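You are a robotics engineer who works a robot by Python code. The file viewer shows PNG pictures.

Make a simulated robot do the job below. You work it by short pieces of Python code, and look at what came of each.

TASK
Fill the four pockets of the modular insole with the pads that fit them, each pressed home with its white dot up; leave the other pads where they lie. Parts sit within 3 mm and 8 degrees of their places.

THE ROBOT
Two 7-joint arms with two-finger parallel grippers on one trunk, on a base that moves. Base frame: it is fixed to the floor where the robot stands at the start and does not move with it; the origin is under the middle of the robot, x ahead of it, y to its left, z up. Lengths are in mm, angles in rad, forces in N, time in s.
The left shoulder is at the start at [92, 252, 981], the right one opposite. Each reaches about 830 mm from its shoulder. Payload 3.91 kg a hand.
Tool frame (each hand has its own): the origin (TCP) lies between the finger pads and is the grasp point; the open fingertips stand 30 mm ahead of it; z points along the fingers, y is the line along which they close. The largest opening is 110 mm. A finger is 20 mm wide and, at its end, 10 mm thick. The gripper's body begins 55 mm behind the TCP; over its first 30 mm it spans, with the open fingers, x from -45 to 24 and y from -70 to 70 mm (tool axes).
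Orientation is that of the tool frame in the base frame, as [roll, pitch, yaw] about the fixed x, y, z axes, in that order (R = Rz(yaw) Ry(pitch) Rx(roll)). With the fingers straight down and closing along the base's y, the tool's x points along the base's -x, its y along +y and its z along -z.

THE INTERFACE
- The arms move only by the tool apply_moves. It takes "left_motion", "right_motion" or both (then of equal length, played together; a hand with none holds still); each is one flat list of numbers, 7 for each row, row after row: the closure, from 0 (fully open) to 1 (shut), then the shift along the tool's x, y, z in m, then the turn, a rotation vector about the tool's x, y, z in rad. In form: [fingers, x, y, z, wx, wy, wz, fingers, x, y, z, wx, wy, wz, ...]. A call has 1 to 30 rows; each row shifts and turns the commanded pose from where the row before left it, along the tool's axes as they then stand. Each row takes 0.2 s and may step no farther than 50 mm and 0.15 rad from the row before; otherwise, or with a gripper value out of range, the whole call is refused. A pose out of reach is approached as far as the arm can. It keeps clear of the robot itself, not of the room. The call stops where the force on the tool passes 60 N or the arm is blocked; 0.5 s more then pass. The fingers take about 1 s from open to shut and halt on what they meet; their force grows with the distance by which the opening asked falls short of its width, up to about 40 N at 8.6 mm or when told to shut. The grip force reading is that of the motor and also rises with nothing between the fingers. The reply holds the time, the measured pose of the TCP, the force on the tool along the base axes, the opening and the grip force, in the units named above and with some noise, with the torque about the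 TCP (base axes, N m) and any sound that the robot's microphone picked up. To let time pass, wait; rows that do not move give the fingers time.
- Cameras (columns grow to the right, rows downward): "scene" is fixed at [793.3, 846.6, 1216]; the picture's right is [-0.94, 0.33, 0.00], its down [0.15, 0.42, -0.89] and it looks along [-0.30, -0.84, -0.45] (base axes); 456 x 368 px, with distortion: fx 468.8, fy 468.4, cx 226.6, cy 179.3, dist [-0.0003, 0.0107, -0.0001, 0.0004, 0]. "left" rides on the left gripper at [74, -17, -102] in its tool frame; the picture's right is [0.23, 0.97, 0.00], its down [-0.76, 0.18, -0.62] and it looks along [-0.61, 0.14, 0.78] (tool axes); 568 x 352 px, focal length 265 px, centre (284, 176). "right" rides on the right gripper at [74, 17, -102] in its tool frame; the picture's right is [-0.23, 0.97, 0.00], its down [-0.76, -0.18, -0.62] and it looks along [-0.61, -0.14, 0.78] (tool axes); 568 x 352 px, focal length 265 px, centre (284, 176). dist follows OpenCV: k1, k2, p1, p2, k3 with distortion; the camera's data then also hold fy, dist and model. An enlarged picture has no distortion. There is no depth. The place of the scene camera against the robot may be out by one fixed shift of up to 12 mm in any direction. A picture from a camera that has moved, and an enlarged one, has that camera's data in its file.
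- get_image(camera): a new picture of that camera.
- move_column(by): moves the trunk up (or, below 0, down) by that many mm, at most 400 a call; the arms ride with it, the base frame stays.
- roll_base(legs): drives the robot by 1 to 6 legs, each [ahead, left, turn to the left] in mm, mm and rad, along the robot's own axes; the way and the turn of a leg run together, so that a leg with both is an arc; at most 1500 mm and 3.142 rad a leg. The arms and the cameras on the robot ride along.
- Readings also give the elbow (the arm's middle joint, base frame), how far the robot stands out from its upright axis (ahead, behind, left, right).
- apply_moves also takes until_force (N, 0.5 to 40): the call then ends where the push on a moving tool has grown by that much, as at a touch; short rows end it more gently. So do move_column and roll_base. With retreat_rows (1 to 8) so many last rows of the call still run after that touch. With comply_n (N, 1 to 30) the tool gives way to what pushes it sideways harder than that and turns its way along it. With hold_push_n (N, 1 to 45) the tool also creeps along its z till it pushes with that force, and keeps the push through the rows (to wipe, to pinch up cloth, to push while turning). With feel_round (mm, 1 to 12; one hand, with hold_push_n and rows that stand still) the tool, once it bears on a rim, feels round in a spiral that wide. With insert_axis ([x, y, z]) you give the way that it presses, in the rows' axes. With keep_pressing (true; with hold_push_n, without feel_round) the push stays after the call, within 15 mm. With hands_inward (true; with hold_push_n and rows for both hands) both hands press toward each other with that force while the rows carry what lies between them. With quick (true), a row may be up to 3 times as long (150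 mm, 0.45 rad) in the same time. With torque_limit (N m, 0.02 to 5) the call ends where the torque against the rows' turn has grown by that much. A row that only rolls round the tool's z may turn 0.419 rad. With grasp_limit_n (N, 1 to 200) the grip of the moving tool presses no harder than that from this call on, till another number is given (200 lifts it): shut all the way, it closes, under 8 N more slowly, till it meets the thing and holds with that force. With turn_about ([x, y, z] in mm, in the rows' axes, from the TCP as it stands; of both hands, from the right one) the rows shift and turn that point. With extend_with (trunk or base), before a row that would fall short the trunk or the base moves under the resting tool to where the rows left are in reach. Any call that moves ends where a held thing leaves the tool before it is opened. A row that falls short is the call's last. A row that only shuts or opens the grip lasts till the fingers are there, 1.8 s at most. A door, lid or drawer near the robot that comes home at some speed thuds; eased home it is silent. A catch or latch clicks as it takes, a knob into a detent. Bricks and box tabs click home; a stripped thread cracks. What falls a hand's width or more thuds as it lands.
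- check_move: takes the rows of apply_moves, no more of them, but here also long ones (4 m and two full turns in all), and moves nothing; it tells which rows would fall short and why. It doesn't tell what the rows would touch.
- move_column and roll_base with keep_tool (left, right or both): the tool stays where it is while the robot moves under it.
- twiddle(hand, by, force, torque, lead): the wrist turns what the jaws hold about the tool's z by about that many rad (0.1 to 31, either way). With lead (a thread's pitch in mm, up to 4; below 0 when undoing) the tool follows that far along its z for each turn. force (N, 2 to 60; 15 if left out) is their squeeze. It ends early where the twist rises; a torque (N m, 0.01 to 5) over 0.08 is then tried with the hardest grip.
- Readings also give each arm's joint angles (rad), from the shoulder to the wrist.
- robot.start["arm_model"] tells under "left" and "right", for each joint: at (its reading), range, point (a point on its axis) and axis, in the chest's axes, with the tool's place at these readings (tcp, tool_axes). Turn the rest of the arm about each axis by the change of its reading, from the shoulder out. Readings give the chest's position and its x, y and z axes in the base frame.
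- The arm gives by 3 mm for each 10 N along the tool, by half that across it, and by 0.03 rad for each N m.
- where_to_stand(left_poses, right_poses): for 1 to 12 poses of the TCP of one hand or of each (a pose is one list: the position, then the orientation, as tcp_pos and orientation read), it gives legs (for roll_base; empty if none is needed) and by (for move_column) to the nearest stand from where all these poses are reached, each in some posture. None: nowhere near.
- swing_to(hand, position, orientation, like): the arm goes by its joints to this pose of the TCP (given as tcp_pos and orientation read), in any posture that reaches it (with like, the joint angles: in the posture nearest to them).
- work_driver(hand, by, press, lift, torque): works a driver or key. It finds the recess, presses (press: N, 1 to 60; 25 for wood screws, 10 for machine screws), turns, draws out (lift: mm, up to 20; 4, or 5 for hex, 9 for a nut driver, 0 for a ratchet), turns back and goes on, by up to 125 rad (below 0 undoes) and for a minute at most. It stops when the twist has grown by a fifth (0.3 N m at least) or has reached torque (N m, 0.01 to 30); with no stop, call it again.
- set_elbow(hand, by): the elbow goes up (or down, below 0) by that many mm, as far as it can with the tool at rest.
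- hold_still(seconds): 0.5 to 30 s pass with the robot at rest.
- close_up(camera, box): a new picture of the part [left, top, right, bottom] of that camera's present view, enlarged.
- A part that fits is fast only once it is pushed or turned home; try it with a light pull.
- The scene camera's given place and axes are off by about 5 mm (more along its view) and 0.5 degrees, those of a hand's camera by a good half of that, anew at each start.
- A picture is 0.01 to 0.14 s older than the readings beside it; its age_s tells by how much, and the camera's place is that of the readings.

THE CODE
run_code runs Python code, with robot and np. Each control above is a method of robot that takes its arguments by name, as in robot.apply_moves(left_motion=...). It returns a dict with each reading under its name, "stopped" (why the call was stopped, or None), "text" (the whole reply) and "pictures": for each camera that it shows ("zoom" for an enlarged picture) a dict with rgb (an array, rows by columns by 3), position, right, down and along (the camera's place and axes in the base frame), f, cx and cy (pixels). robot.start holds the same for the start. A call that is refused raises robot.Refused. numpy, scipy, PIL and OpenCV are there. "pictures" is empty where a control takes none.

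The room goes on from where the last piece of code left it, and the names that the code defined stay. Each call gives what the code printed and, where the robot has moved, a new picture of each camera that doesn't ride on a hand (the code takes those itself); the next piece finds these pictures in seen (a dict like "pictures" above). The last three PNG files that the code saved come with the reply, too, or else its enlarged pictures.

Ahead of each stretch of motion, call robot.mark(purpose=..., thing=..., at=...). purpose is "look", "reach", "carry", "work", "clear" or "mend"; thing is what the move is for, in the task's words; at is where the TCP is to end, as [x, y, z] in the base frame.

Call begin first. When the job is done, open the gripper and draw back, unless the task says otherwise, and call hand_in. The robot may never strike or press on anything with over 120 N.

Request:
begin()

```text
The code runs in /workdir/runs/start0.
t: 0.0
left_tcp_pos: [391.9, 289.4, 1073.9]
left_orientation: [-3.141, 0.0, 3.141]
left_wrist_force: [0.2, -0.1, -0.2]
left_wrist_torque: [0.01, -0.02, -0.01]
left_finger_gap: 110.0
left_gripper_force: 0.0
left_joint angles: [2.936, 1.004, -1.531, 1.93, 2.21, -2.011, 1.082]
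left_elbow: [245.9, 516.8, 1116.1]
right_tcp_pos: [427.4, -68.1, 1027.1]
right_orientation: [3.141, 0.0, 3.141]
right_wrist_force: [0.5, -0.4, -0.3]
right_wrist_torque: [0.03, 0.05, 0.0]
right_finger_gap: 110.0
right_gripper_force: 0.1
right_joint angles: [2.473, 0.353, -1.136, 1.784, -1.187, 2.011, -1.569]
right_elbow: [402.6, -338.7, 1075.7]
trunk travel left (down, up): [-240.0, 274.0]
robot x, y, heading: [0.9, 1.2, -0.002]
stands out: [488.0, 322.0, 585.0, 410.0]
chest position: [74.7, 0.7, 994.3]
chest axes: [[0.8012, 0.0, -0.5984], [0.0, 1.0, 0.0], [0.5984, 0.0, 0.8012]]
at 0 s; pictures: scene
```

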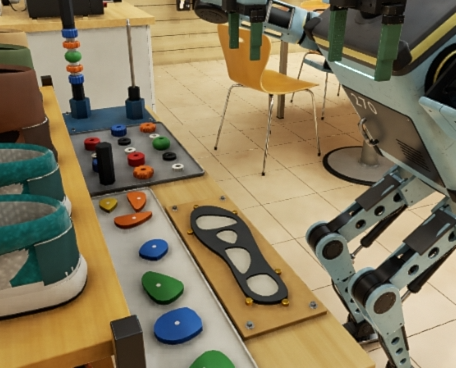

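```python
import numpy as np, cv2
from PIL import Image
print(robot.start.keys())
print(robot.start['arm_model'])
def save(p,name): Image.fromarray(np.asarray(p['rgb']).astype(np.uint8)).save(name)
def info(p): return {k:v for k,v in p.items() if k!='rgb'}
L0=robot.get_image(camera='left')['pictures']['left']
R0=robot.get_image(camera='right')['pictures']['right']
S0=robot.start['pictures']['scene']
z=robot.close_up(camera='scene',box=[80,170,340,368])['pictures']['zoom']
for p in (L0,R0,S0,z): print(info(p),p['rgb'].shape)
save(L0,'L0.png');save(R0,'R0.png');save(z,'z.png')
```

```text
dict_keys(['stopped', 'text', 't', 'left_tcp_pos', 'left_orientation', 'left_wrist_force', 'left_wrist_torque', 'left_finger_gap', 'left_gripper_force', 'left_joint angles', 'left_elbow', 'right_tcp_pos', 'right_orientation', 'right_wrist_force', 'right_wrist_torque', 'right_finger_gap', 'right_gripper_force', 'right_joint angles', 'right_elbow', 'trunk travel left (down, up)', 'robot x, y, heading', 'stands out', 'chest position', 'chest axes', 'pictures', 'arm_model'])
{'left': {'at': [2.93529, 1.00287, -1.5303, 1.92946, 2.20976, -2.0101, 1.0828], 'range': [[-1.15192, 2.96706], [-0.40143, 2.56563], [-2.56563, 2.56563], [0.03491, 2.51327], [-2.86234, 2.86234], [-2.00713, 2.00713], [-3.00197, 3.00197]], 'point': [[20.0, 182.0, 0.0], [20.0, 252.0, 0.0], [31.0, 336.2, 52.6], [60.6, 516.4, 200.2], [73.6, 455.9, 282.2], [91.5, 288.9, 406.5], [124.4, 288.9, 362.4]], 'axis': [[0.0, -1.0, 0.0], [-0.9788, 0.0, 0.2048], [-0.1102, -0.843, -0.5265], [0.985, -0.0217, -0.1713], [-0.0858, 0.7992, -0.5949], [-0.7077, -0.4692, -0.5283], [-0.5983, 0.0001, 0.8013]], 'slides': [False, False, False, False, False, False, False], 'tcp': [205.2, 288.9, 254.3], 'tool_axes': [[-0.8013, -0.0004, -0.5983], [-0.0003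, 1.0, -0.0003], [0.5983, -0.0001, -0.8013]]}, 'right': {'at': [2.47261, 0.35203, -1.13656, 1.78303, -1.1877, 2.00992, -1.5694], 'range': [[-1.15192, 2.96706], [-0.40143, 2.56563], [-2.56563, 2.56563], [0.03491, 2.51327], [-2.86234, 2.86234], [-2.00713, 2.00713], [-3.00197, 3.00197]], 'point': [[20.0, -182.0, 0.0], [20.0, -252.0, 0.0], [78.1, -286.4, 73.5], [209.7, -341.2, 260.3], [200.7, -257.0, 318.5], [147.4, -67.9, 389.4], [180.3, -67.9, 345.4]], 'axis': [[0.0, -1.0, 0.0], [0.7845, 0.0, -0.6201], [0.5821, -0.3448, 0.7364], [-0.8016, -0.3949, 0.4488], [-0.2556, 0.9051, 0.3398], [-0.8009, -0.0014, -0.5988], [0.5988, 0.0, -0.8009]], 'slides': [False, False, False, False, False, False, False], 'tcp': [261.1, -67.9, 237.3], 'tool_axes': [[-0.8009, 0.0001, -0.5988], [0.0001, 1.0, 0.0001], [0.5988, 0.0, -0.8009]]}}
{'position': array([ 318.2,  271.8, 1176.5]), 'right': array([-2.284e-01,  9.736e-01, -4.000e-04]), 'down': array([0.7624, 0.1791, 0.6218]), 'along': array([ 0.6055,  0.1418, -0.7831]), 'f': 265.1, 'cx': 284.0, 'cy': 176.0, 'age_s': 0.034} (352, 568, 3)
{'position': array([ 352.9,  -50.8, 1129.7]), 'right': array([ 2.275e-01,  9.738e-01, -4.000e-04]), 'down': array([ 0.7612, -0.1776,  0.6238]), 'along': array([ 0.6074, -0.1421, -0.7816]), 'f': 265.1, 'cx': 284.0, 'cy': 176.0, 'age_s': 0.027} (352, 568, 3)
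{'position': array([ 793.3,  846.6, 1216. ]), 'right': array([-0.9428,  0.3335,  0.    ]), 'down': array([ 0.1492,  0.4219, -0.8943]), 'along': array([-0.2982, -0.8431, -0.4475]), 'f': 468.8, 'cx': 226.6, 'cy': 179.3, 'fy': 468.4, 'dist': array([-0.0003,  0.0107, -0.0001,  0.0004,  0.    ]), 'model': 'radial', 'age_s': 0.065} (368, 456, 3)
{'position': array([ 793.3,  846.6, 1216. ]), 'right': array([-0.9428,  0.3335,  0.    ]), 'down': array([ 0.1492,  0.4219, -0.8943]), 'along': array([-0.2982, -0.8431, -0.4475]), 'f': 822.2, 'cx': 257.1, 'cy': 38.7, 'age_s': 0.065} (373, 456, 3)
at 0 s; pictures: L0.png, R0.png, z.png
```

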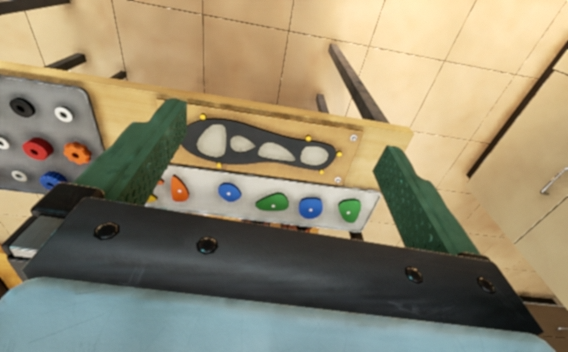

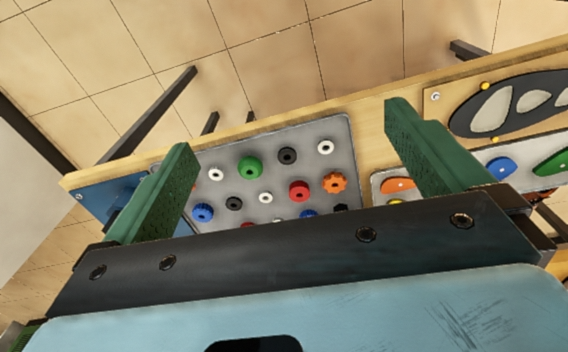

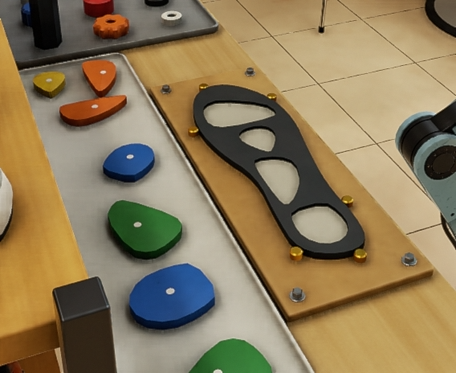

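```python
def cu(cam,box): return robot.close_up(camera=cam,box=box)['pictures']['zoom']
La=cu('left',[170,95,370,219]); Lb=cu('left',[140,150,270,230]); Lc=cu('left',[245,165,385,251])
for p in (La,Lb,Lc): print(info(p),p['rgb'].shape)
def up(p,name,s=2): Image.fromarray(np.asarray(p['rgb']).astype(np.uint8)).resize((p['rgb'].shape[1]*s,p['rgb'].shape[0]*s),Image.BICUBIC).save(name)
up(La,'a.png');up(Lb,'b.png');up(Lc,'c.png')
```

```text
{'position': array([ 318.2,  271.8, 1176.5]), 'right': array([-2.284e-01,  9.736e-01, -4.000e-04]), 'down': array([0.7624, 0.1791, 0.6218]), 'along': array([ 0.6055,  0.1418, -0.7831]), 'f': 752.6, 'cx': 323.7, 'cy': 229.9, 'age_s': 0.034} (352, 568, 3)
{'position': array([ 318.2,  271.8, 1176.5]), 'right': array([-2.284e-01,  9.736e-01, -4.000e-04]), 'down': array([0.7624, 0.1791, 0.6218]), 'along': array([ 0.6055,  0.1418, -0.7831]), 'f': 1158.4, 'cx': 629.2, 'cy': 114.8, 'age_s': 0.034} (352, 568, 3)
{'position': array([ 318.2,  271.8, 1176.5]), 'right': array([-2.284e-01,  9.736e-01, -4.000e-04]), 'down': array([0.7624, 0.1791, 0.6218]), 'along': array([ 0.6055,  0.1418, -0.7831]), 'f': 1075.7, 'cx': 158.2, 'cy': 46.2, 'age_s': 0.034} (352, 568, 3)
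at 0 s; pictures: a.png, b.png, c.png
```

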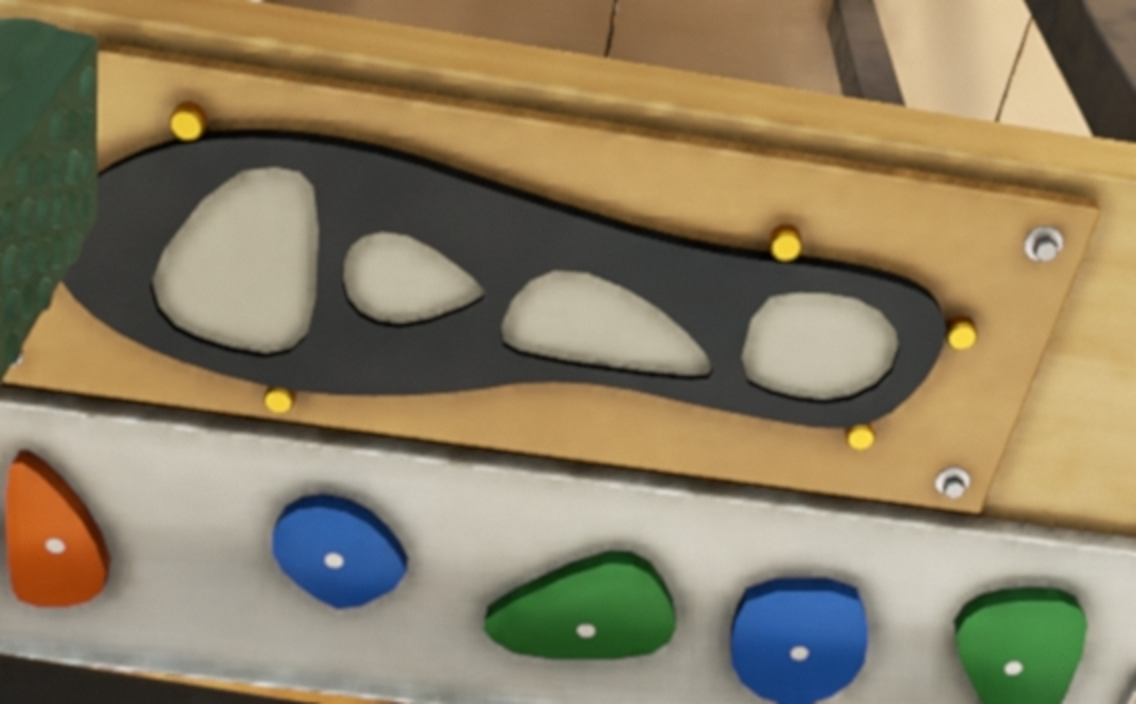

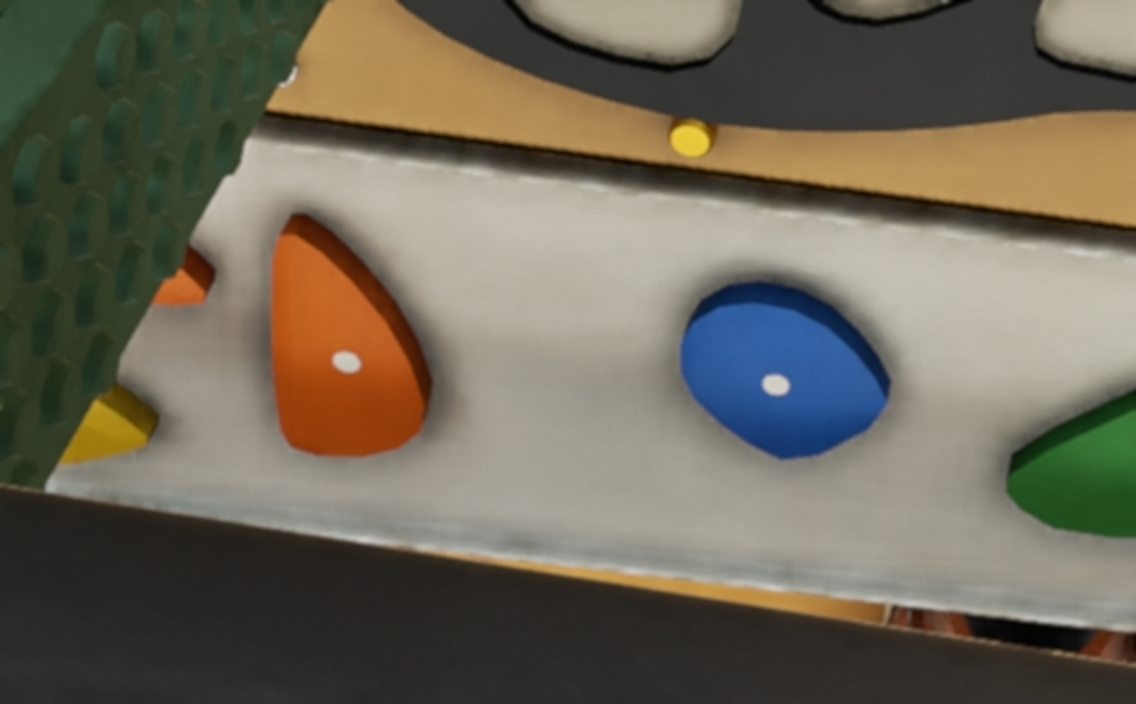

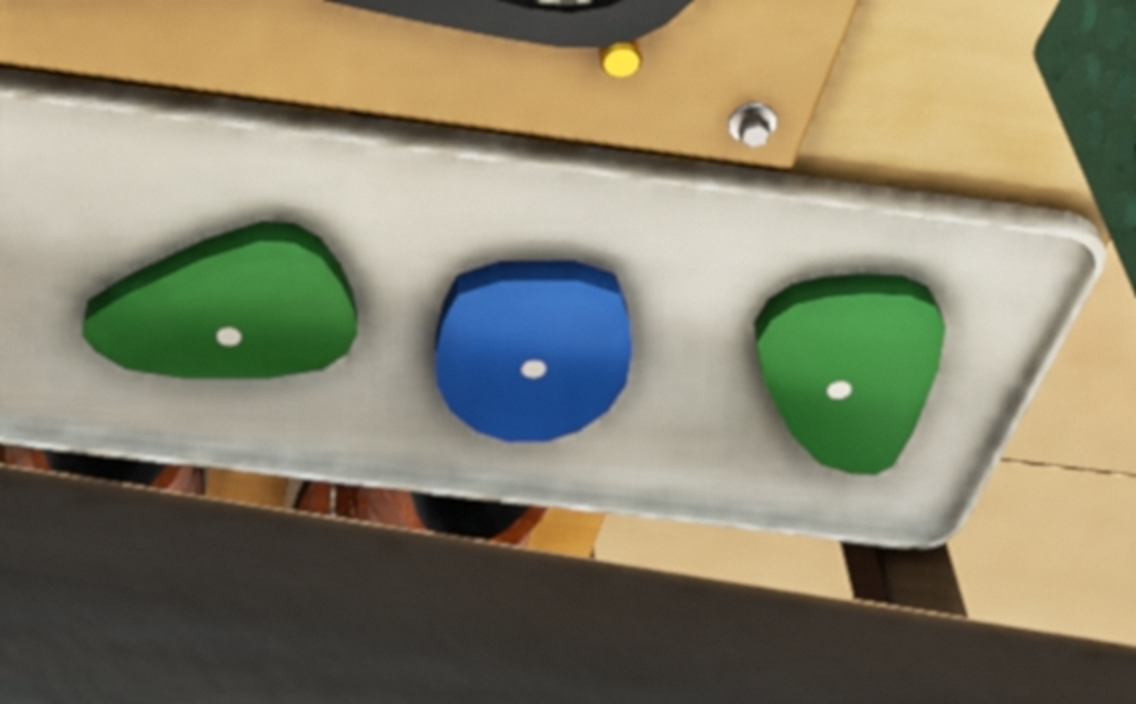

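```python
Sa=cu('scene',[160,190,330,345]); Sb=cu('scene',[85,180,190,270]); Sc=cu('scene',[120,255,260,368])
for p in (Sa,Sb,Sc): print(info(p),p['rgb'].shape)
up(Sa,'a.png');up(Sb,'b.png');up(Sc,'c.png')
```

```text
{'position': array([ 793.3,  846.6, 1216. ]), 'right': array([-0.9428,  0.3335,  0.    ]), 'down': array([ 0.1492,  0.4219, -0.8943]), 'along': array([-0.2982, -0.8431, -0.4475]), 'f': 1125.9, 'cx': 183.7, 'cy': -25.9, 'age_s': 0.065} (373, 456, 3)
{'position': array([ 793.3,  846.6, 1216. ]), 'right': array([-0.9428,  0.3335,  0.    ]), 'down': array([ 0.1492,  0.4219, -0.8943]), 'along': array([-0.2982, -0.8431, -0.4475]), 'f': 1939.0, 'cx': 596.5, 'cy': -3.1, 'age_s': 0.065} (373, 456, 3)
{'position': array([ 793.3,  846.6, 1216. ]), 'right': array([-0.9428,  0.3335,  0.    ]), 'down': array([ 0.1492,  0.4219, -0.8943]), 'along': array([-0.2982, -0.8431, -0.4475]), 'f': 1526.8, 'cx': 347.2, 'cy': -244.7, 'age_s': 0.065} (373, 456, 3)
at 0 s; pictures: a.png, b.png, c.png
```

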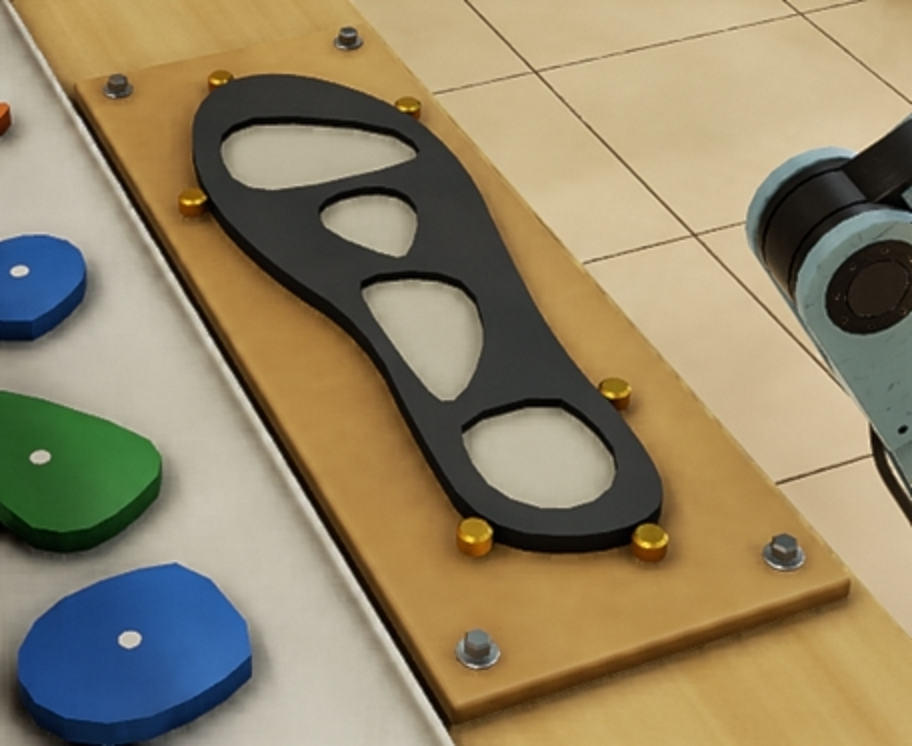

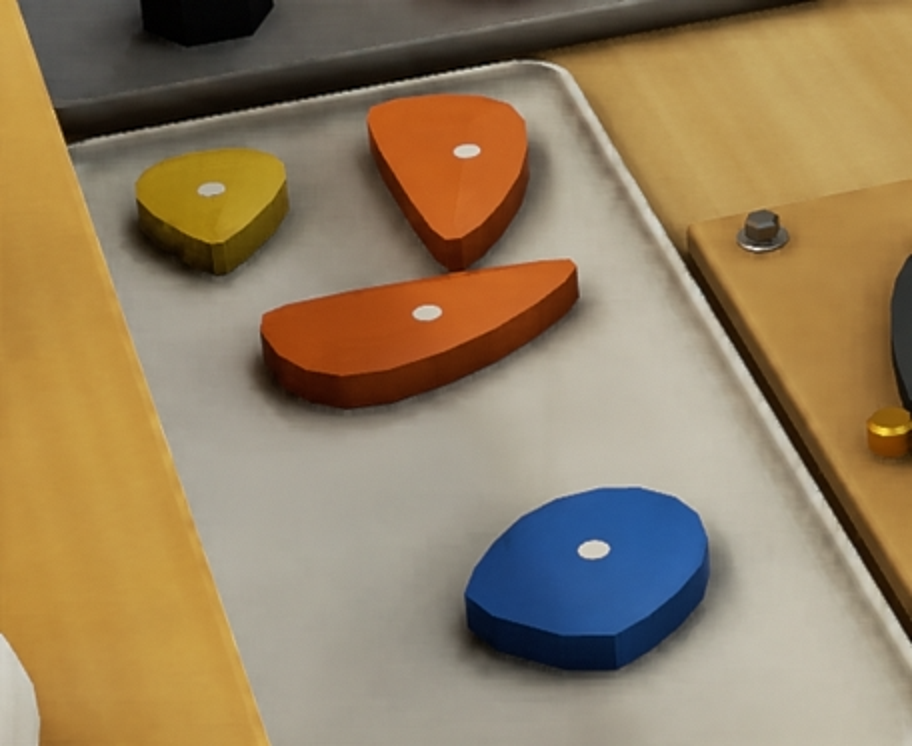

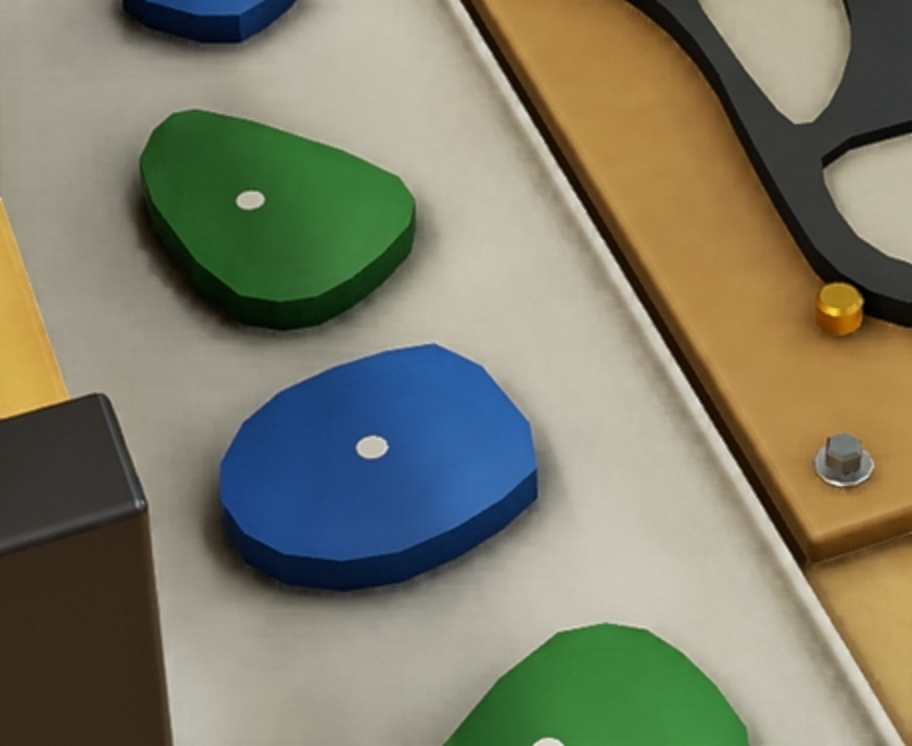

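```python
def ray(p,u,v):
    d=p['along']+p['right']*(u-p['cx'])/p['f']+p['down']*(v-p['cy'])/p.get('fy',p['f'])
    return np.array(p['position'],float),d/np.linalg.norm(d)
def tri(*obs):
    A=np.zeros((3,3));b=np.zeros(3);rs=[]
    for p,u,v in obs:
        o,d=ray(p,u,v);M=np.eye(3)-np.outer(d,d);A+=M;b+=M@o;rs.append((o,M))
    X=np.linalg.solve(A,b)
    return X,[np.linalg.norm(M@(X-o)) for o,M in rs]
def onz(p,u,v,z):
    o,d=ray(p,u,v);return o+d*(z-o[2])/d[2]
def proj(p,X):
    X=np.asarray(X,float)-p['position']
    zc=X@p['along']
    return np.stack([p['cx']+p['f']*(X@p['right'])/zc,p['cy']+p.get('fy',p['f'])*(X@p['down'])/zc],-1)
np.set_printoptions(precision=2,suppress=True)
h=lambda p,u,v:(p,u/2,v/2)
prs={'p1':(h(La,187,124),h(Sa,407,103)),'p2':(h(La,279,402),h(Sa,191,198)),'p3':(h(La,786,246),h(Sa,615,387)),'p4':(h(La,961,337),h(Sa,651,535)),'p5':(h(La,861,439),h(Sa,475,530)),
'b1':(h(La,1046,249),h(Sa,784,543)),'b2':(h(La,954,489),h(Sa,477,639)),
'or':(h(Lb,346,362),h(Sb,427,313)),'bl':(h(Lb,776,385),h(Sb,594,549)),'g1':(h(Lc,229,336),h(Sc,250,200)),'BL':(h(Lc,533,369),h(Sc,372,447)),'g2':(h(Lc,839,390),h(Sc,547,749))}
for k,o in prs.items(): print(k,*tri(*o))
Ra=cu('right',[350,150,480,230]);Rb=cu('right',[420,60,568,190])
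Sd=cu('scene',[0,0,228,184])
up(Ra,'a.png');up(Rb,'b.png');up(S0,'c.png',3)
```

```text
p1 [536.61 184.63 792.21] [np.float64(8.25142021610591), np.float64(8.251420216105938)]
p2 [628.52 217.74 790.91] [np.float64(7.690040153764744), np.float64(7.6900401537646665)]
p3 [534.75 358.89 791.71] [np.float64(7.067172379693726), np.float64(7.0671723796936075)]
p4 [553.06 420.71 791.24] [np.float64(6.636024119763511), np.float64(6.636024119763654)]
p5 [598.48 403.43 791.23] [np.float64(6.853504128129082), np.float64(6.853504128129161)]
b1 [518.57 434.23 789.96] [np.float64(6.869306456754804), np.float64(6.869306456754793)]
b2 [612.72 440.8  789.63] [np.float64(6.994749924267828), np.float64(6.994749924267847)]
or [708.76 147.13 791.37] [np.float64(7.926597818527049), np.float64(7.9265978185271875)]
bl [692.95 242.14 791.57] [np.float64(7.690225527687266), np.float64(7.690225527687267)]
g1 [706.01 334.68 791.21] [np.float64(7.474972568653002), np.float64(7.47497256865306)]
BL [699.11 413.01 791.08] [np.float64(7.062382577024092), np.float64(7.062382577024053)]
g2 [687.95 491.84 790.99] [np.float64(7.007964032063348), np.float64(7.007964032063466)]
at 0 s; pictures: a.png, b.png, c.png
```

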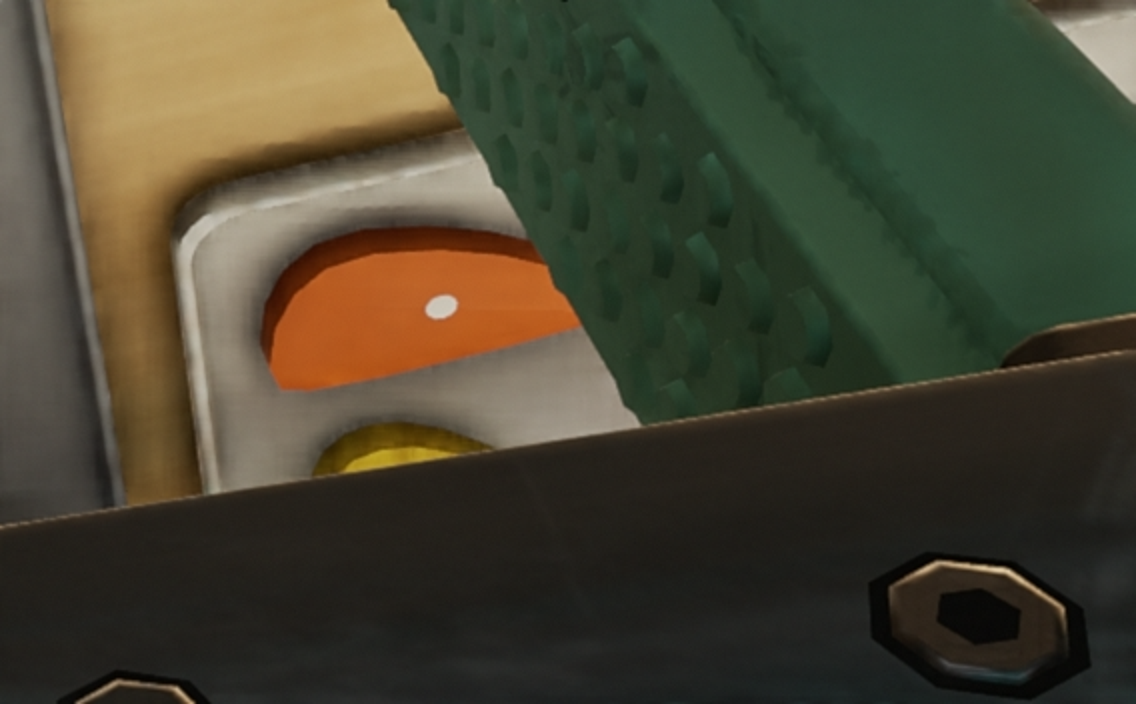

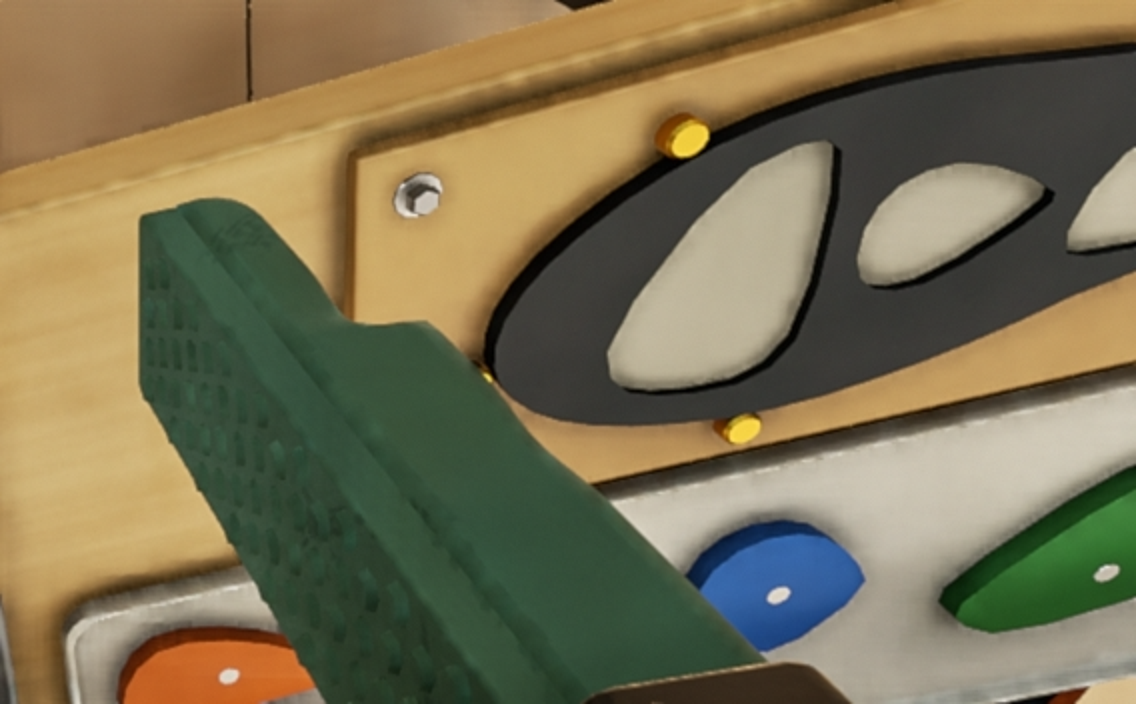

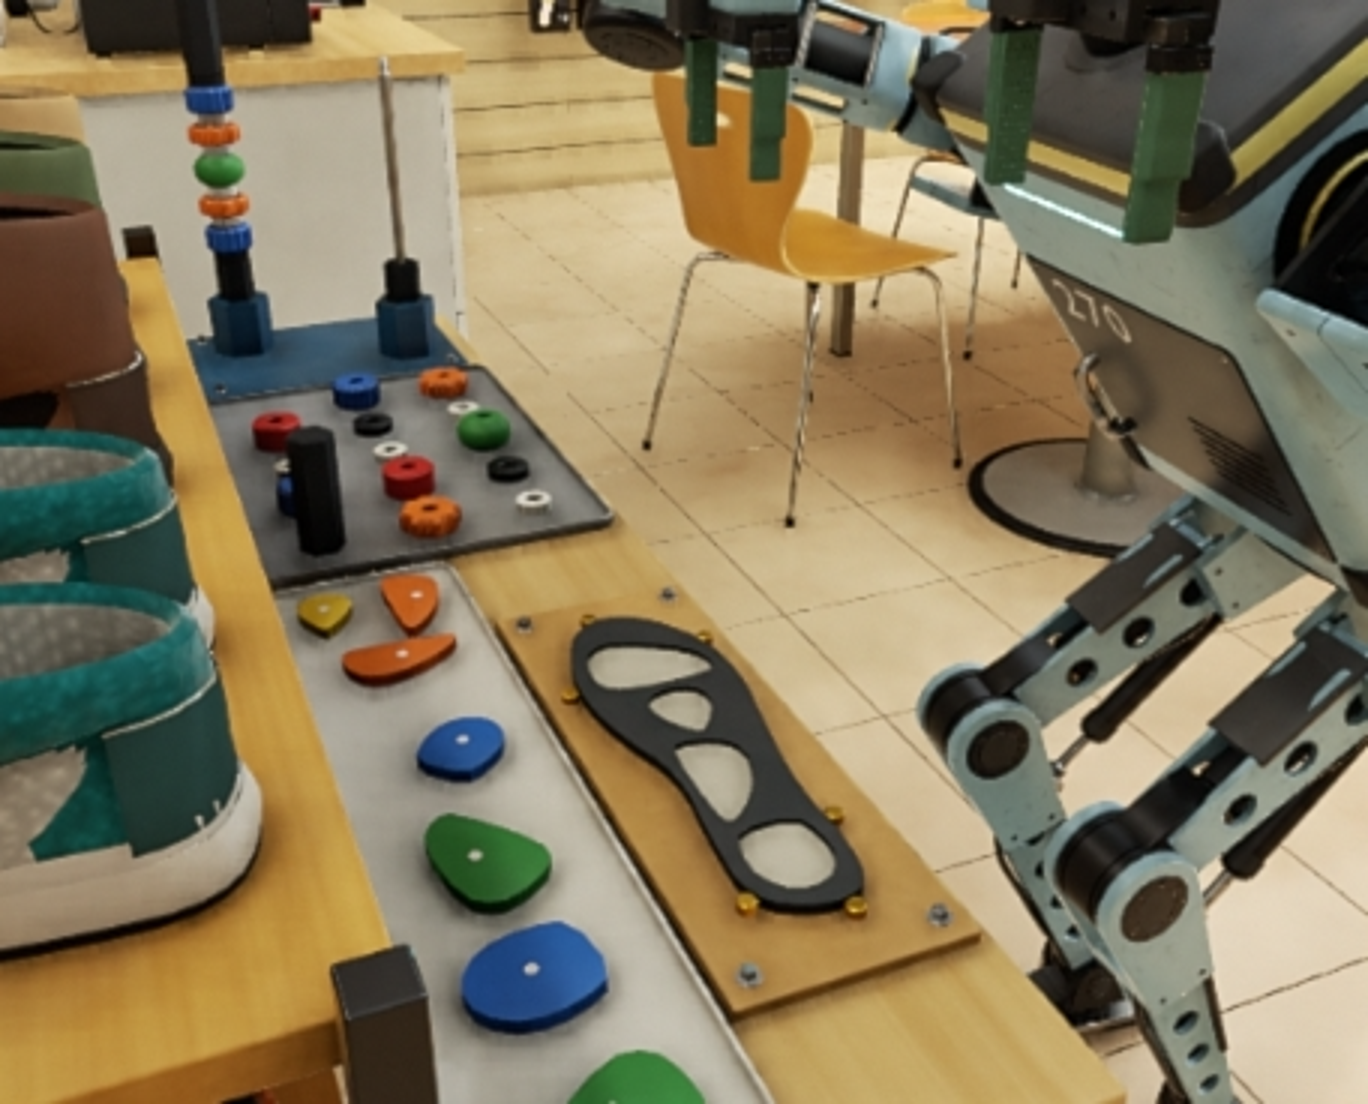

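```python
prR={'p1':h(Rb,688,139),'p2':h(Rb,743,429),'bl':h(Rb,778,595),'g1':h(Rb,1106,573)}
for k in prR:
    print(k,'LR',*tri(prs[k][0],prR[k]),'SR',*tri(prs[k][1],prR[k]))
print('or1',tri(h(Rb,229,677),h(Sb,467,151)))
for zz in (800,850,900,950,1000,1050):
    print(zz,onz(S0,160/3,262/3,zz),onz(S0,390/3,945/3,zz),onz(S0,408/3,945/3,zz),onz(S0,427/3,995/3,zz),onz(S0,345/3,1015/3,zz))
# tray corners
for u,v in ((1102,225),(945,547)): print(onz(*h(Lc,u,v),780))
print(onz(*h(Lb,60,490),780),onz(*h(Lb,260,135),780))
for zz in (0,200,400,600,750): print(onz(*h(Lc,845,547),zz),onz(*h(Lc,860,595),zz),onz(*h(Lc,965,612),zz))
print(onz(*h(Sb,211,189),791),onz(*h(Sb,467,151),791),onz(*h(Sb,427,313),791))
```

```text
p1 LR [540.12 185.78 771.92] [np.float64(0.11735772551462063), np.float64(0.11735772551468213)] SR [535.   172.68 789.73] [np.float64(4.1851619730825025), np.float64(4.185161973082462)]
p2 LR [633.98 220.12 772.92] [np.float64(0.31282678484803184), np.float64(0.31282678484792603)] SR [627.11 207.55 788.1 ] [np.float64(4.985637501234173), np.float64(4.985637501234196)]
bl LR [700.3  245.25 773.9 ] [np.float64(0.25001422269559315), np.float64(0.25001422269525236)] SR [692.12 232.58 788.56] [np.float64(5.313447369045752), np.float64(5.313447369045726)]
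g1 LR [713.76 340.96 774.07] [np.float64(0.24024395845040067), np.float64(0.24024395845053387)] SR [705.58 325.68 787.67] [np.float64(4.971685243555426), np.float64(4.971685243555601)]
or1 (array([687.9 ,  72.98, 790.11]), [np.float64(6.012141330445811), np.float64(6.01214133044582)])
800 [ 825.37 -758.58  800.  ] [757.56 381.73 800.  ] [750.46 384.24 800.  ] [748.12 415.16 800.  ] [780.5  415.03 800.  ]
850 [ 821.51 -565.65  850.  ] [761.86 437.61 850.  ] [755.61 439.82 850.  ] [753.55 467.02 850.  ] [782.04 466.9  850.  ]
900 [ 817.66 -372.72  900.  ] [766.15 493.48 900.  ] [760.76 495.39 900.  ] [758.98 518.88 900.  ] [783.58 518.77 900.  ]
950 [ 813.81 -179.79  950.  ] [770.45 549.35 950.  ] [765.91 550.96 950.  ] [764.41 570.73 950.  ] [785.12 570.65 950.  ]
1000 [ 809.95   13.14 1000.  ] [ 774.74  605.23 1000.  ] [ 771.05  606.53 1000.  ] [ 769.84  622.59 1000.  ] [ 786.66  622.52 1000.  ]
1050 [ 806.1   206.07 1050.  ] [ 779.04  661.1  1050.  ] [ 776.2  662.1 1050. ] [ 775.27  674.44 1050.  ] [ 788.19  674.39 1050.  ]
[621.11 542.38 780.  ]
[743.92 554.11 780.  ]
[768.27  81.79 780.  ] [648.22 131.96 780.  ]
[1600.6  1027.83    0.  ] [1656.92 1064.16    0.  ] [1657.74 1161.22    0.  ]
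[1382.6   899.31  200.  ] [1429.34  929.46  200.  ] [1430.03 1010.02  200.  ]
[1164.59  770.79  400.  ] [1201.76  794.76  400.  ] [1202.31  858.82  400.  ]
[946.59 642.26 600.  ] [974.19 660.06 600.  ] [974.59 707.63 600.  ]
[783.09 545.87 750.  ] [803.51 559.04 750.  ] [803.81 594.23 750.  ]
[748.47  64.53 791.  ] [691.7   66.07 791.  ] [711.99 133.59 791.  ]
at 0 s; pictures: none, as the robot has not moved
```

```python
Se=cu('scene',[190,0,300,90]);Sf=cu('scene',[310,0,420,90]);Sg=cu('scene',[50,280,160,368])
up(Se,'a.png');up(Sf,'b.png');up(Sg,'c.png')
```

```text
at 0 s; pictures: a.png, b.png, c.png
```

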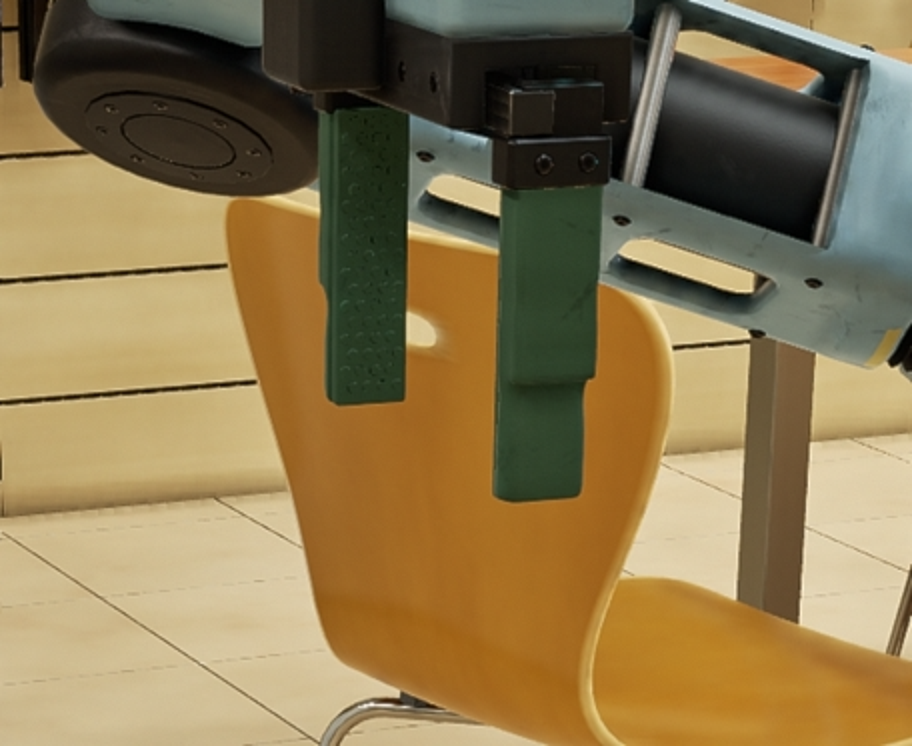

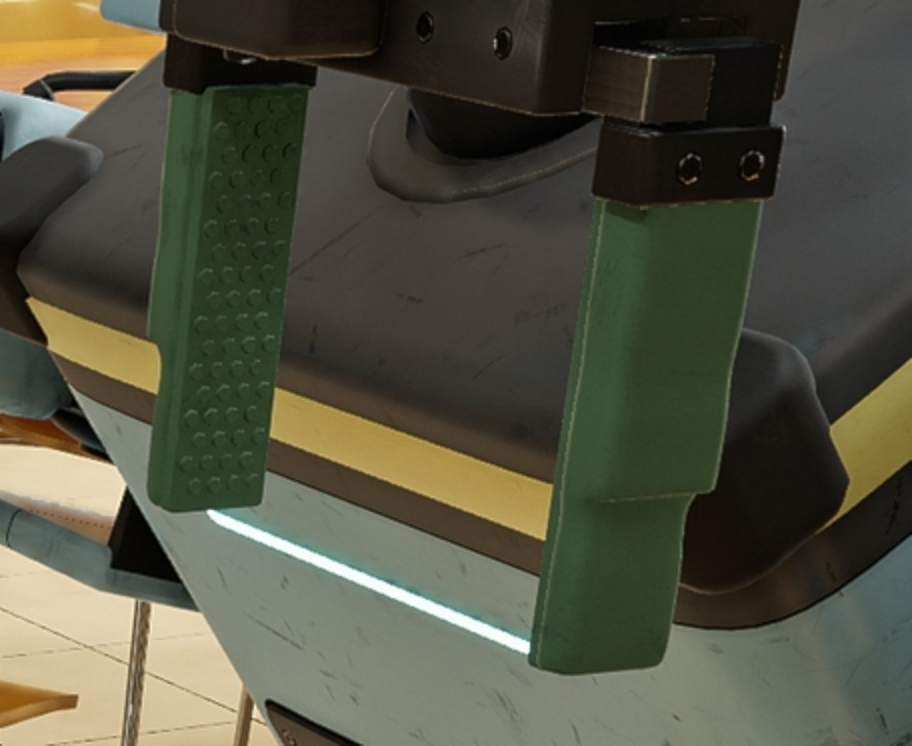

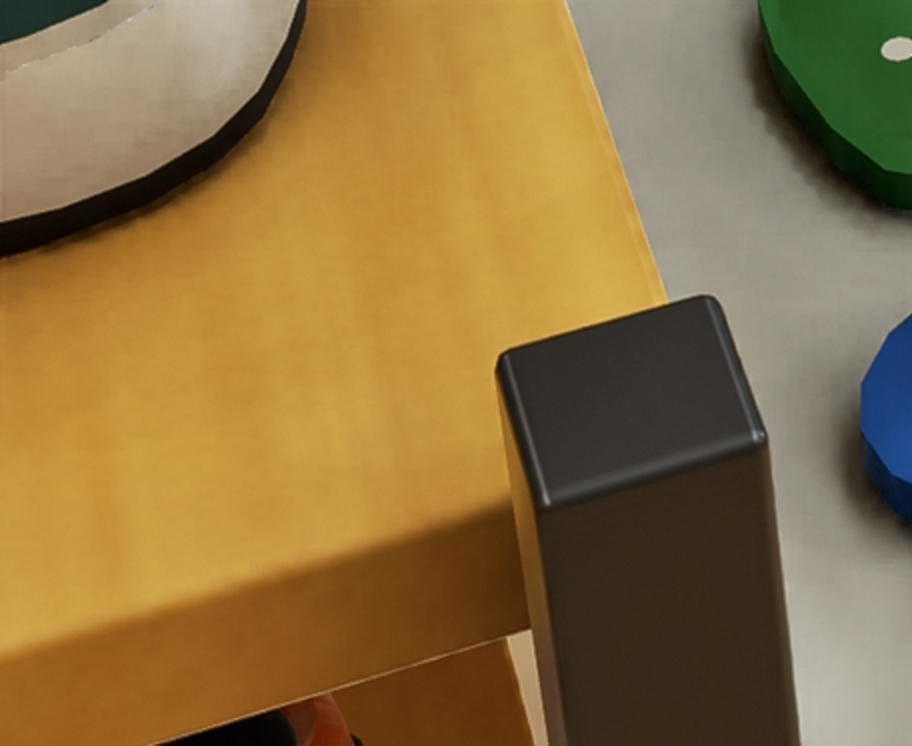

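```python
Ld=cu('left',[0,170,200,294]);Rc=cu('right',[400,170,568,274])
up(Ld,'a.png');up(Rc,'b.png');up(L0,'c.png',2)
```

```text
at 0 s; pictures: a.png, b.png, c.png
```

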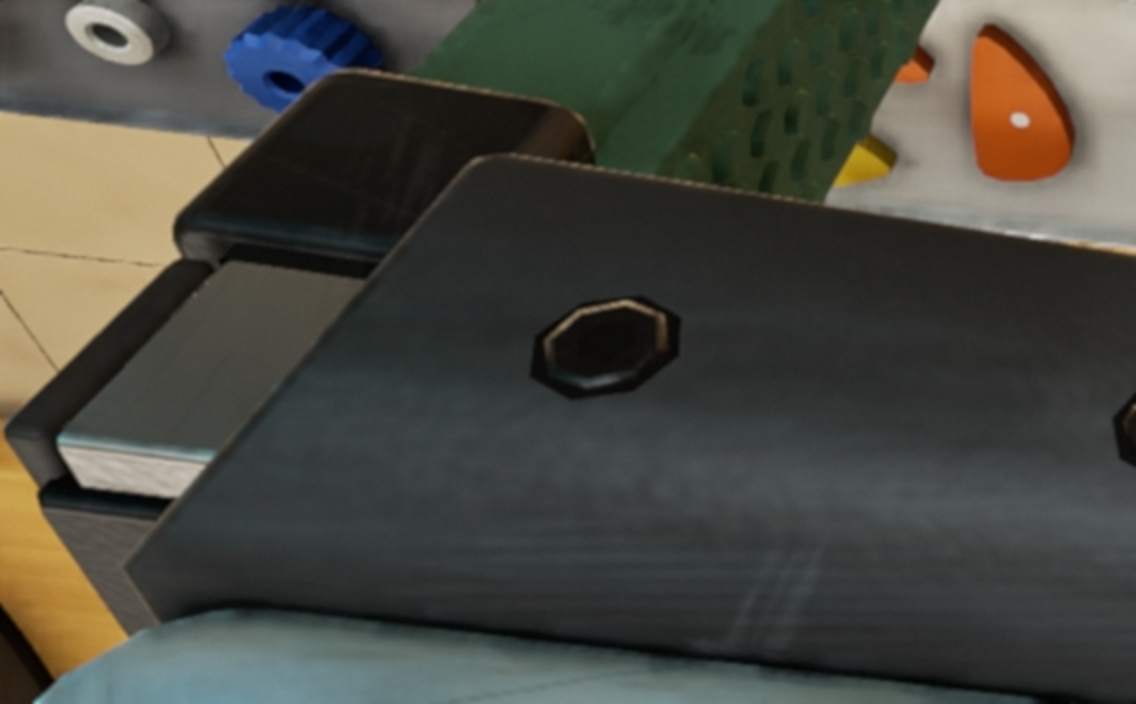

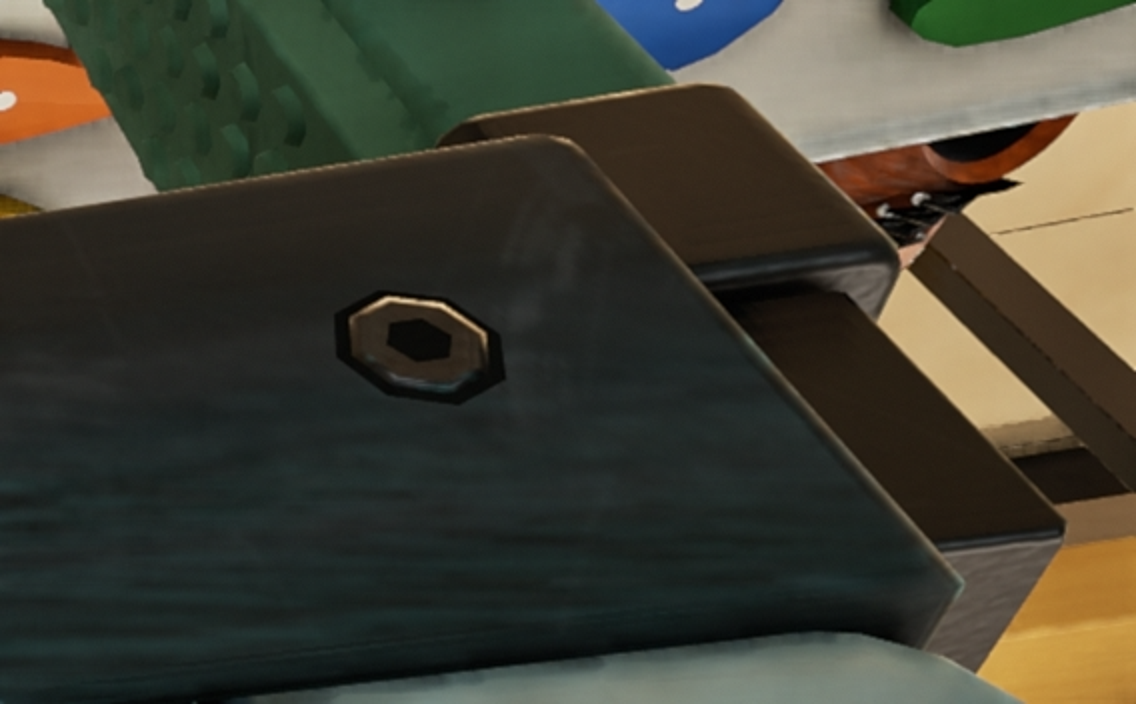

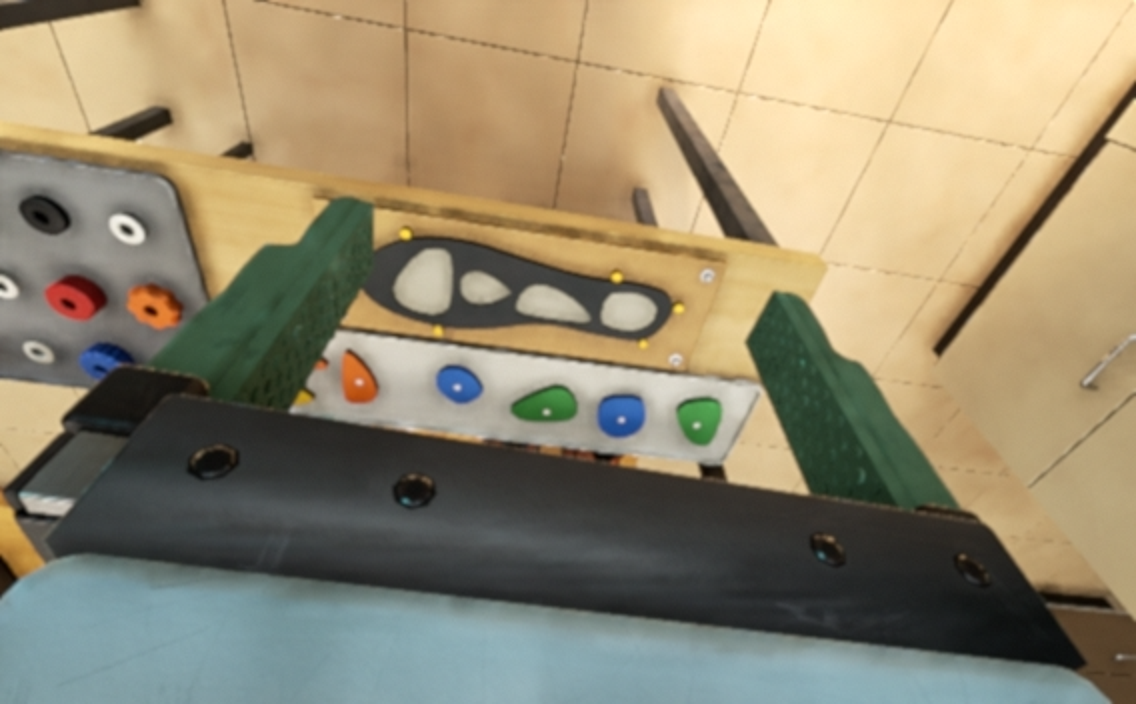

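```python
from scipy.spatial.transform import Rotation as Rot
from scipy.optimize import least_squares
def Rof(o): return Rot.from_euler('xyz',o).as_matrix()
def tag(cam,*ps):
    for p in ps: p['cam']=cam
tag('left',L0,La,Lb,Lc,Ld);tag('right',R0,Ra,Rb,Rc);tag('scene',S0,Sa,Sb,Sc,Sd,Se,Sf,Sg)
CAL={c:np.zeros(6) for c in('scene','left','right')}
def cor(p,cal=None):
    c=(cal or CAL)[p['cam']]
    M=np.stack([p['right'],p['down'],p['along']],1)
    M2=M@Rot.from_rotvec(c[3:]).as_matrix()
    q=dict(p);q['position']=p['position']+M@c[:3];q['right'],q['down'],q['along']=M2.T
    return q
OBS={k:list(v) for k,v in prs.items()}
for k in prR: OBS[k].append(prR[k])
OBS['or1']=[h(Rb,229,677),h(Sb,467,151),h(Ra,441,307)]
OBS['b3']=[h(Rb,425,201),h(Sa,348,32)]
st=robot.start
def tp(r,hand,v): return np.array(r[hand+'_tcp_pos'])+Rof(r[hand+'_orientation'])@np.array(v,float)
FIX=[(tp(st,'right',[0,-55,30]),h(Se,370,404)),(tp(st,'right',[0,65,30]),h(Se,545,501)),(tp(st,'left',[0,-55,30]),h(Sf,216,510)),(tp(st,'left',[0,65,30]),h(Sf,609,673))]
def bundle():
    global CAL,PT
    ks=list(OBS);X0=np.concatenate([np.concatenate([CAL[c] for c in('scene','left','right')])]+[tri(*[(cor(p),u,v) for p,u,v in OBS[k]])[0] for k in ks])
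    def res(x):
        cal={c:x[6*i:6*i+6] for i,c in enumerate(('scene','left','right'))}
        r=[x[0:3]/9,x[3:6]/0.008,x[6:9]/2.5,x[9:12]/0.005,x[12:15]/2.5,x[15:18]/0.005]
        cache={}
        def e(X,o,s):
            p,u,v=o
            if id(p) not in cache: cache[id(p)]=cor(p,cal)
            q=cache[id(p)];d=(X-q['position'])@q['along']
            return (proj(q,X)-[u,v])*d/q['f']/s
        for i,k in enumerate(ks):
            for o in OBS[k]: r.append(e(x[18+3*i:21+3*i],o,0.4))
        for X,o in FIX: r.append(e(X,o,0.8))
        return np.concatenate(r)
    s=least_squares(res,X0,x_scale=np.r_[np.tile([1,1,1,.003,.003,.003],3),np.ones(3*len(ks))])
    CAL={c:s.x[6*i:6*i+6] for i,c in enumerate(('scene','left','right'))}
    PT={k:s.x[18+3*i:21+3*i] for i,k in enumerate(ks)}
    C=np.sqrt(np.diag(np.linalg.inv(s.jac.T@s.jac)))
    for c in CAL: print(c,CAL[c][:3],np.degrees(CAL[c][3:]))
    for i,k in enumerate(ks): print(k,PT[k],C[18+3*i:21+3*i])
    print('rms',np.sqrt(np.mean(s.fun[18:]**2)),np.abs(s.fun[18:]).max())
bundle()
q=cor(S0);o,d1=ray(q,160/3,262/3);_,d2=ray(q,390/3,945/3);n=np.cross(d1,d2)
for p,u,v in (h(Rc,1010,637),h(Rc,1136,618),h(Rc,1065,545),h(Rc,1136,533),h(Ld,0,418)):
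    oo,d=ray(cor(p),u,v);print(oo+d*((o-oo)@n)/(d@n))
print(onz(cor(Rc),950/2,212/2,0),onz(cor(L0),640/2,190/2,0))
```

```text
scene [  6.28  10.84 -15.97] [-0.56 -0.15  0.04]
left [-0.87  0.02 -0.02] [ 0.05 -0.   -0.16]
right [ 0.45  0.24 -0.79] [-0.01 -0.02 -0.  ]
p1 [539.02 184.9  774.57] [1.52 1.84 1.79]
p2 [632.84 219.51 774.61] [1.75 1.84 2.03]
p3 [537.31 365.53 774.74] [1.83 1.83 1.94]
p4 [556.11 429.53 774.89] [1.99 1.96 2.05]
p5 [602.43 411.34 775.25] [2.06 1.92 2.13]
b1 [520.87 443.76 773.25] [1.95 2.01 2.01]
b2 [616.98 449.9  773.94] [2.18 2.02 2.21]
or [714.86 146.9  775.59] [1.85 2.11 2.26]
bl [698.73 244.49 775.76] [1.98 1.87 2.21]
g1 [712.1  339.84 775.81] [2.21 1.9  2.34]
BL [705.07 420.6  775.8 ] [2.39 1.99 2.38]
g2 [693.7  502.04 776.05] [2.54 2.18 2.43]
or1 [694.56  79.93 775.72] [1.68 2.03 2.13]
b3 [541.62 123.53 773.48] [1.46 1.87 1.76]
rms 0.28957267359423655 0.8927907513538759
[786.19 257.64 901.53]
[784.64 282.02 901.38]
[782.19 279.9  883.73]
[781.26 294.04 883.48]
[ 808.02 -128.87  885.04]
[1761.04 1173.94    0.  ] [729.91 534.51   0.  ]
at 0 s; pictures: none, as the robot has not moved
```

```python
def zoom_at(cam,X,full,w):
    u,v=proj(cor(full),X);H,W=full['rgb'].shape[:2];hh=w*H/W
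    l=float(np.clip(u-w/2,0,W-w));t=float(np.clip(v-hh/2,0,H-hh))
    p=cu(cam,[int(l),int(t),int(l+w),int(t+hh)]);p['cam']=cam;return p
def rect(p,c,z,half=50,s=4):
    # top view: image up = +x, image left = +y
    n=int(2*half*s);g=half-(np.arange(n)+.5)/s
    X=np.zeros((n,n,3));X[...,0]=c[0]+g[:,None];X[...,1]=c[1]+g[None,:];X[...,2]=z
    uv=proj(cor(p),X).astype(np.float32)-0.5
    return cv2.remap(np.asarray(p['rgb']).astype(np.uint8),uv[...,0],uv[...,1],cv2.INTER_CUBIC)
PT['ye']=onz(cor(Sb),211/2,189/2,775.7)
pk={'F':onz(cor(La),245/2,262/2,773),'M':onz(cor(La),405/2,278/2,773),'A':onz(cor(La),595/2,328/2,773),'H':onz(cor(La),818/2,347/2,773)}
print(PT['ye'],pk)
names=['ye','or1','or','bl','g1','BL','g2']
CEN={**{k:PT[k] for k in names},**pk}
ZS={k:zoom_at('scene',CEN[k],S0,76) for k in CEN}
ZL={k:zoom_at('left',CEN[k],L0,94) for k in CEN}
def sheet(Z,zf,name):
    ims=[rect(Z[k],CEN[k],zf(k),45,4) for k in Z]
    for im,k in zip(ims,Z): cv2.putText(im,k,(5,25),0,0.9,(255,0,0),2)
    while len(ims)%4: ims.append(np.zeros_like(ims[0]))
    Image.fromarray(np.vstack([np.hstack(ims[i:i+4]) for i in range(0,len(ims),4)])).save(name)
sheet(ZS,lambda k:773,'a.png');sheet(ZL,lambda k:773,'b.png')
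ims=[np.asarray(ZS[k]['rgb']).astype(np.uint8) for k in ZS];ims.append(ims[0]*0)
Image.fromarray(np.vstack([np.hstack(ims[i:i+4]) for i in range(0,12,4)])).save('c.png')
```

```text
[752.09  77.88 775.7 ] {'F': array([582.66, 204.47, 773.  ]), 'M': array([576.91, 253.51, 773.  ]), 'A': array([581.37, 315.15, 773.  ]), 'H': array([571.83, 386.72, 773.  ])}
at 0 s; pictures: a.png, b.png, c.png
```

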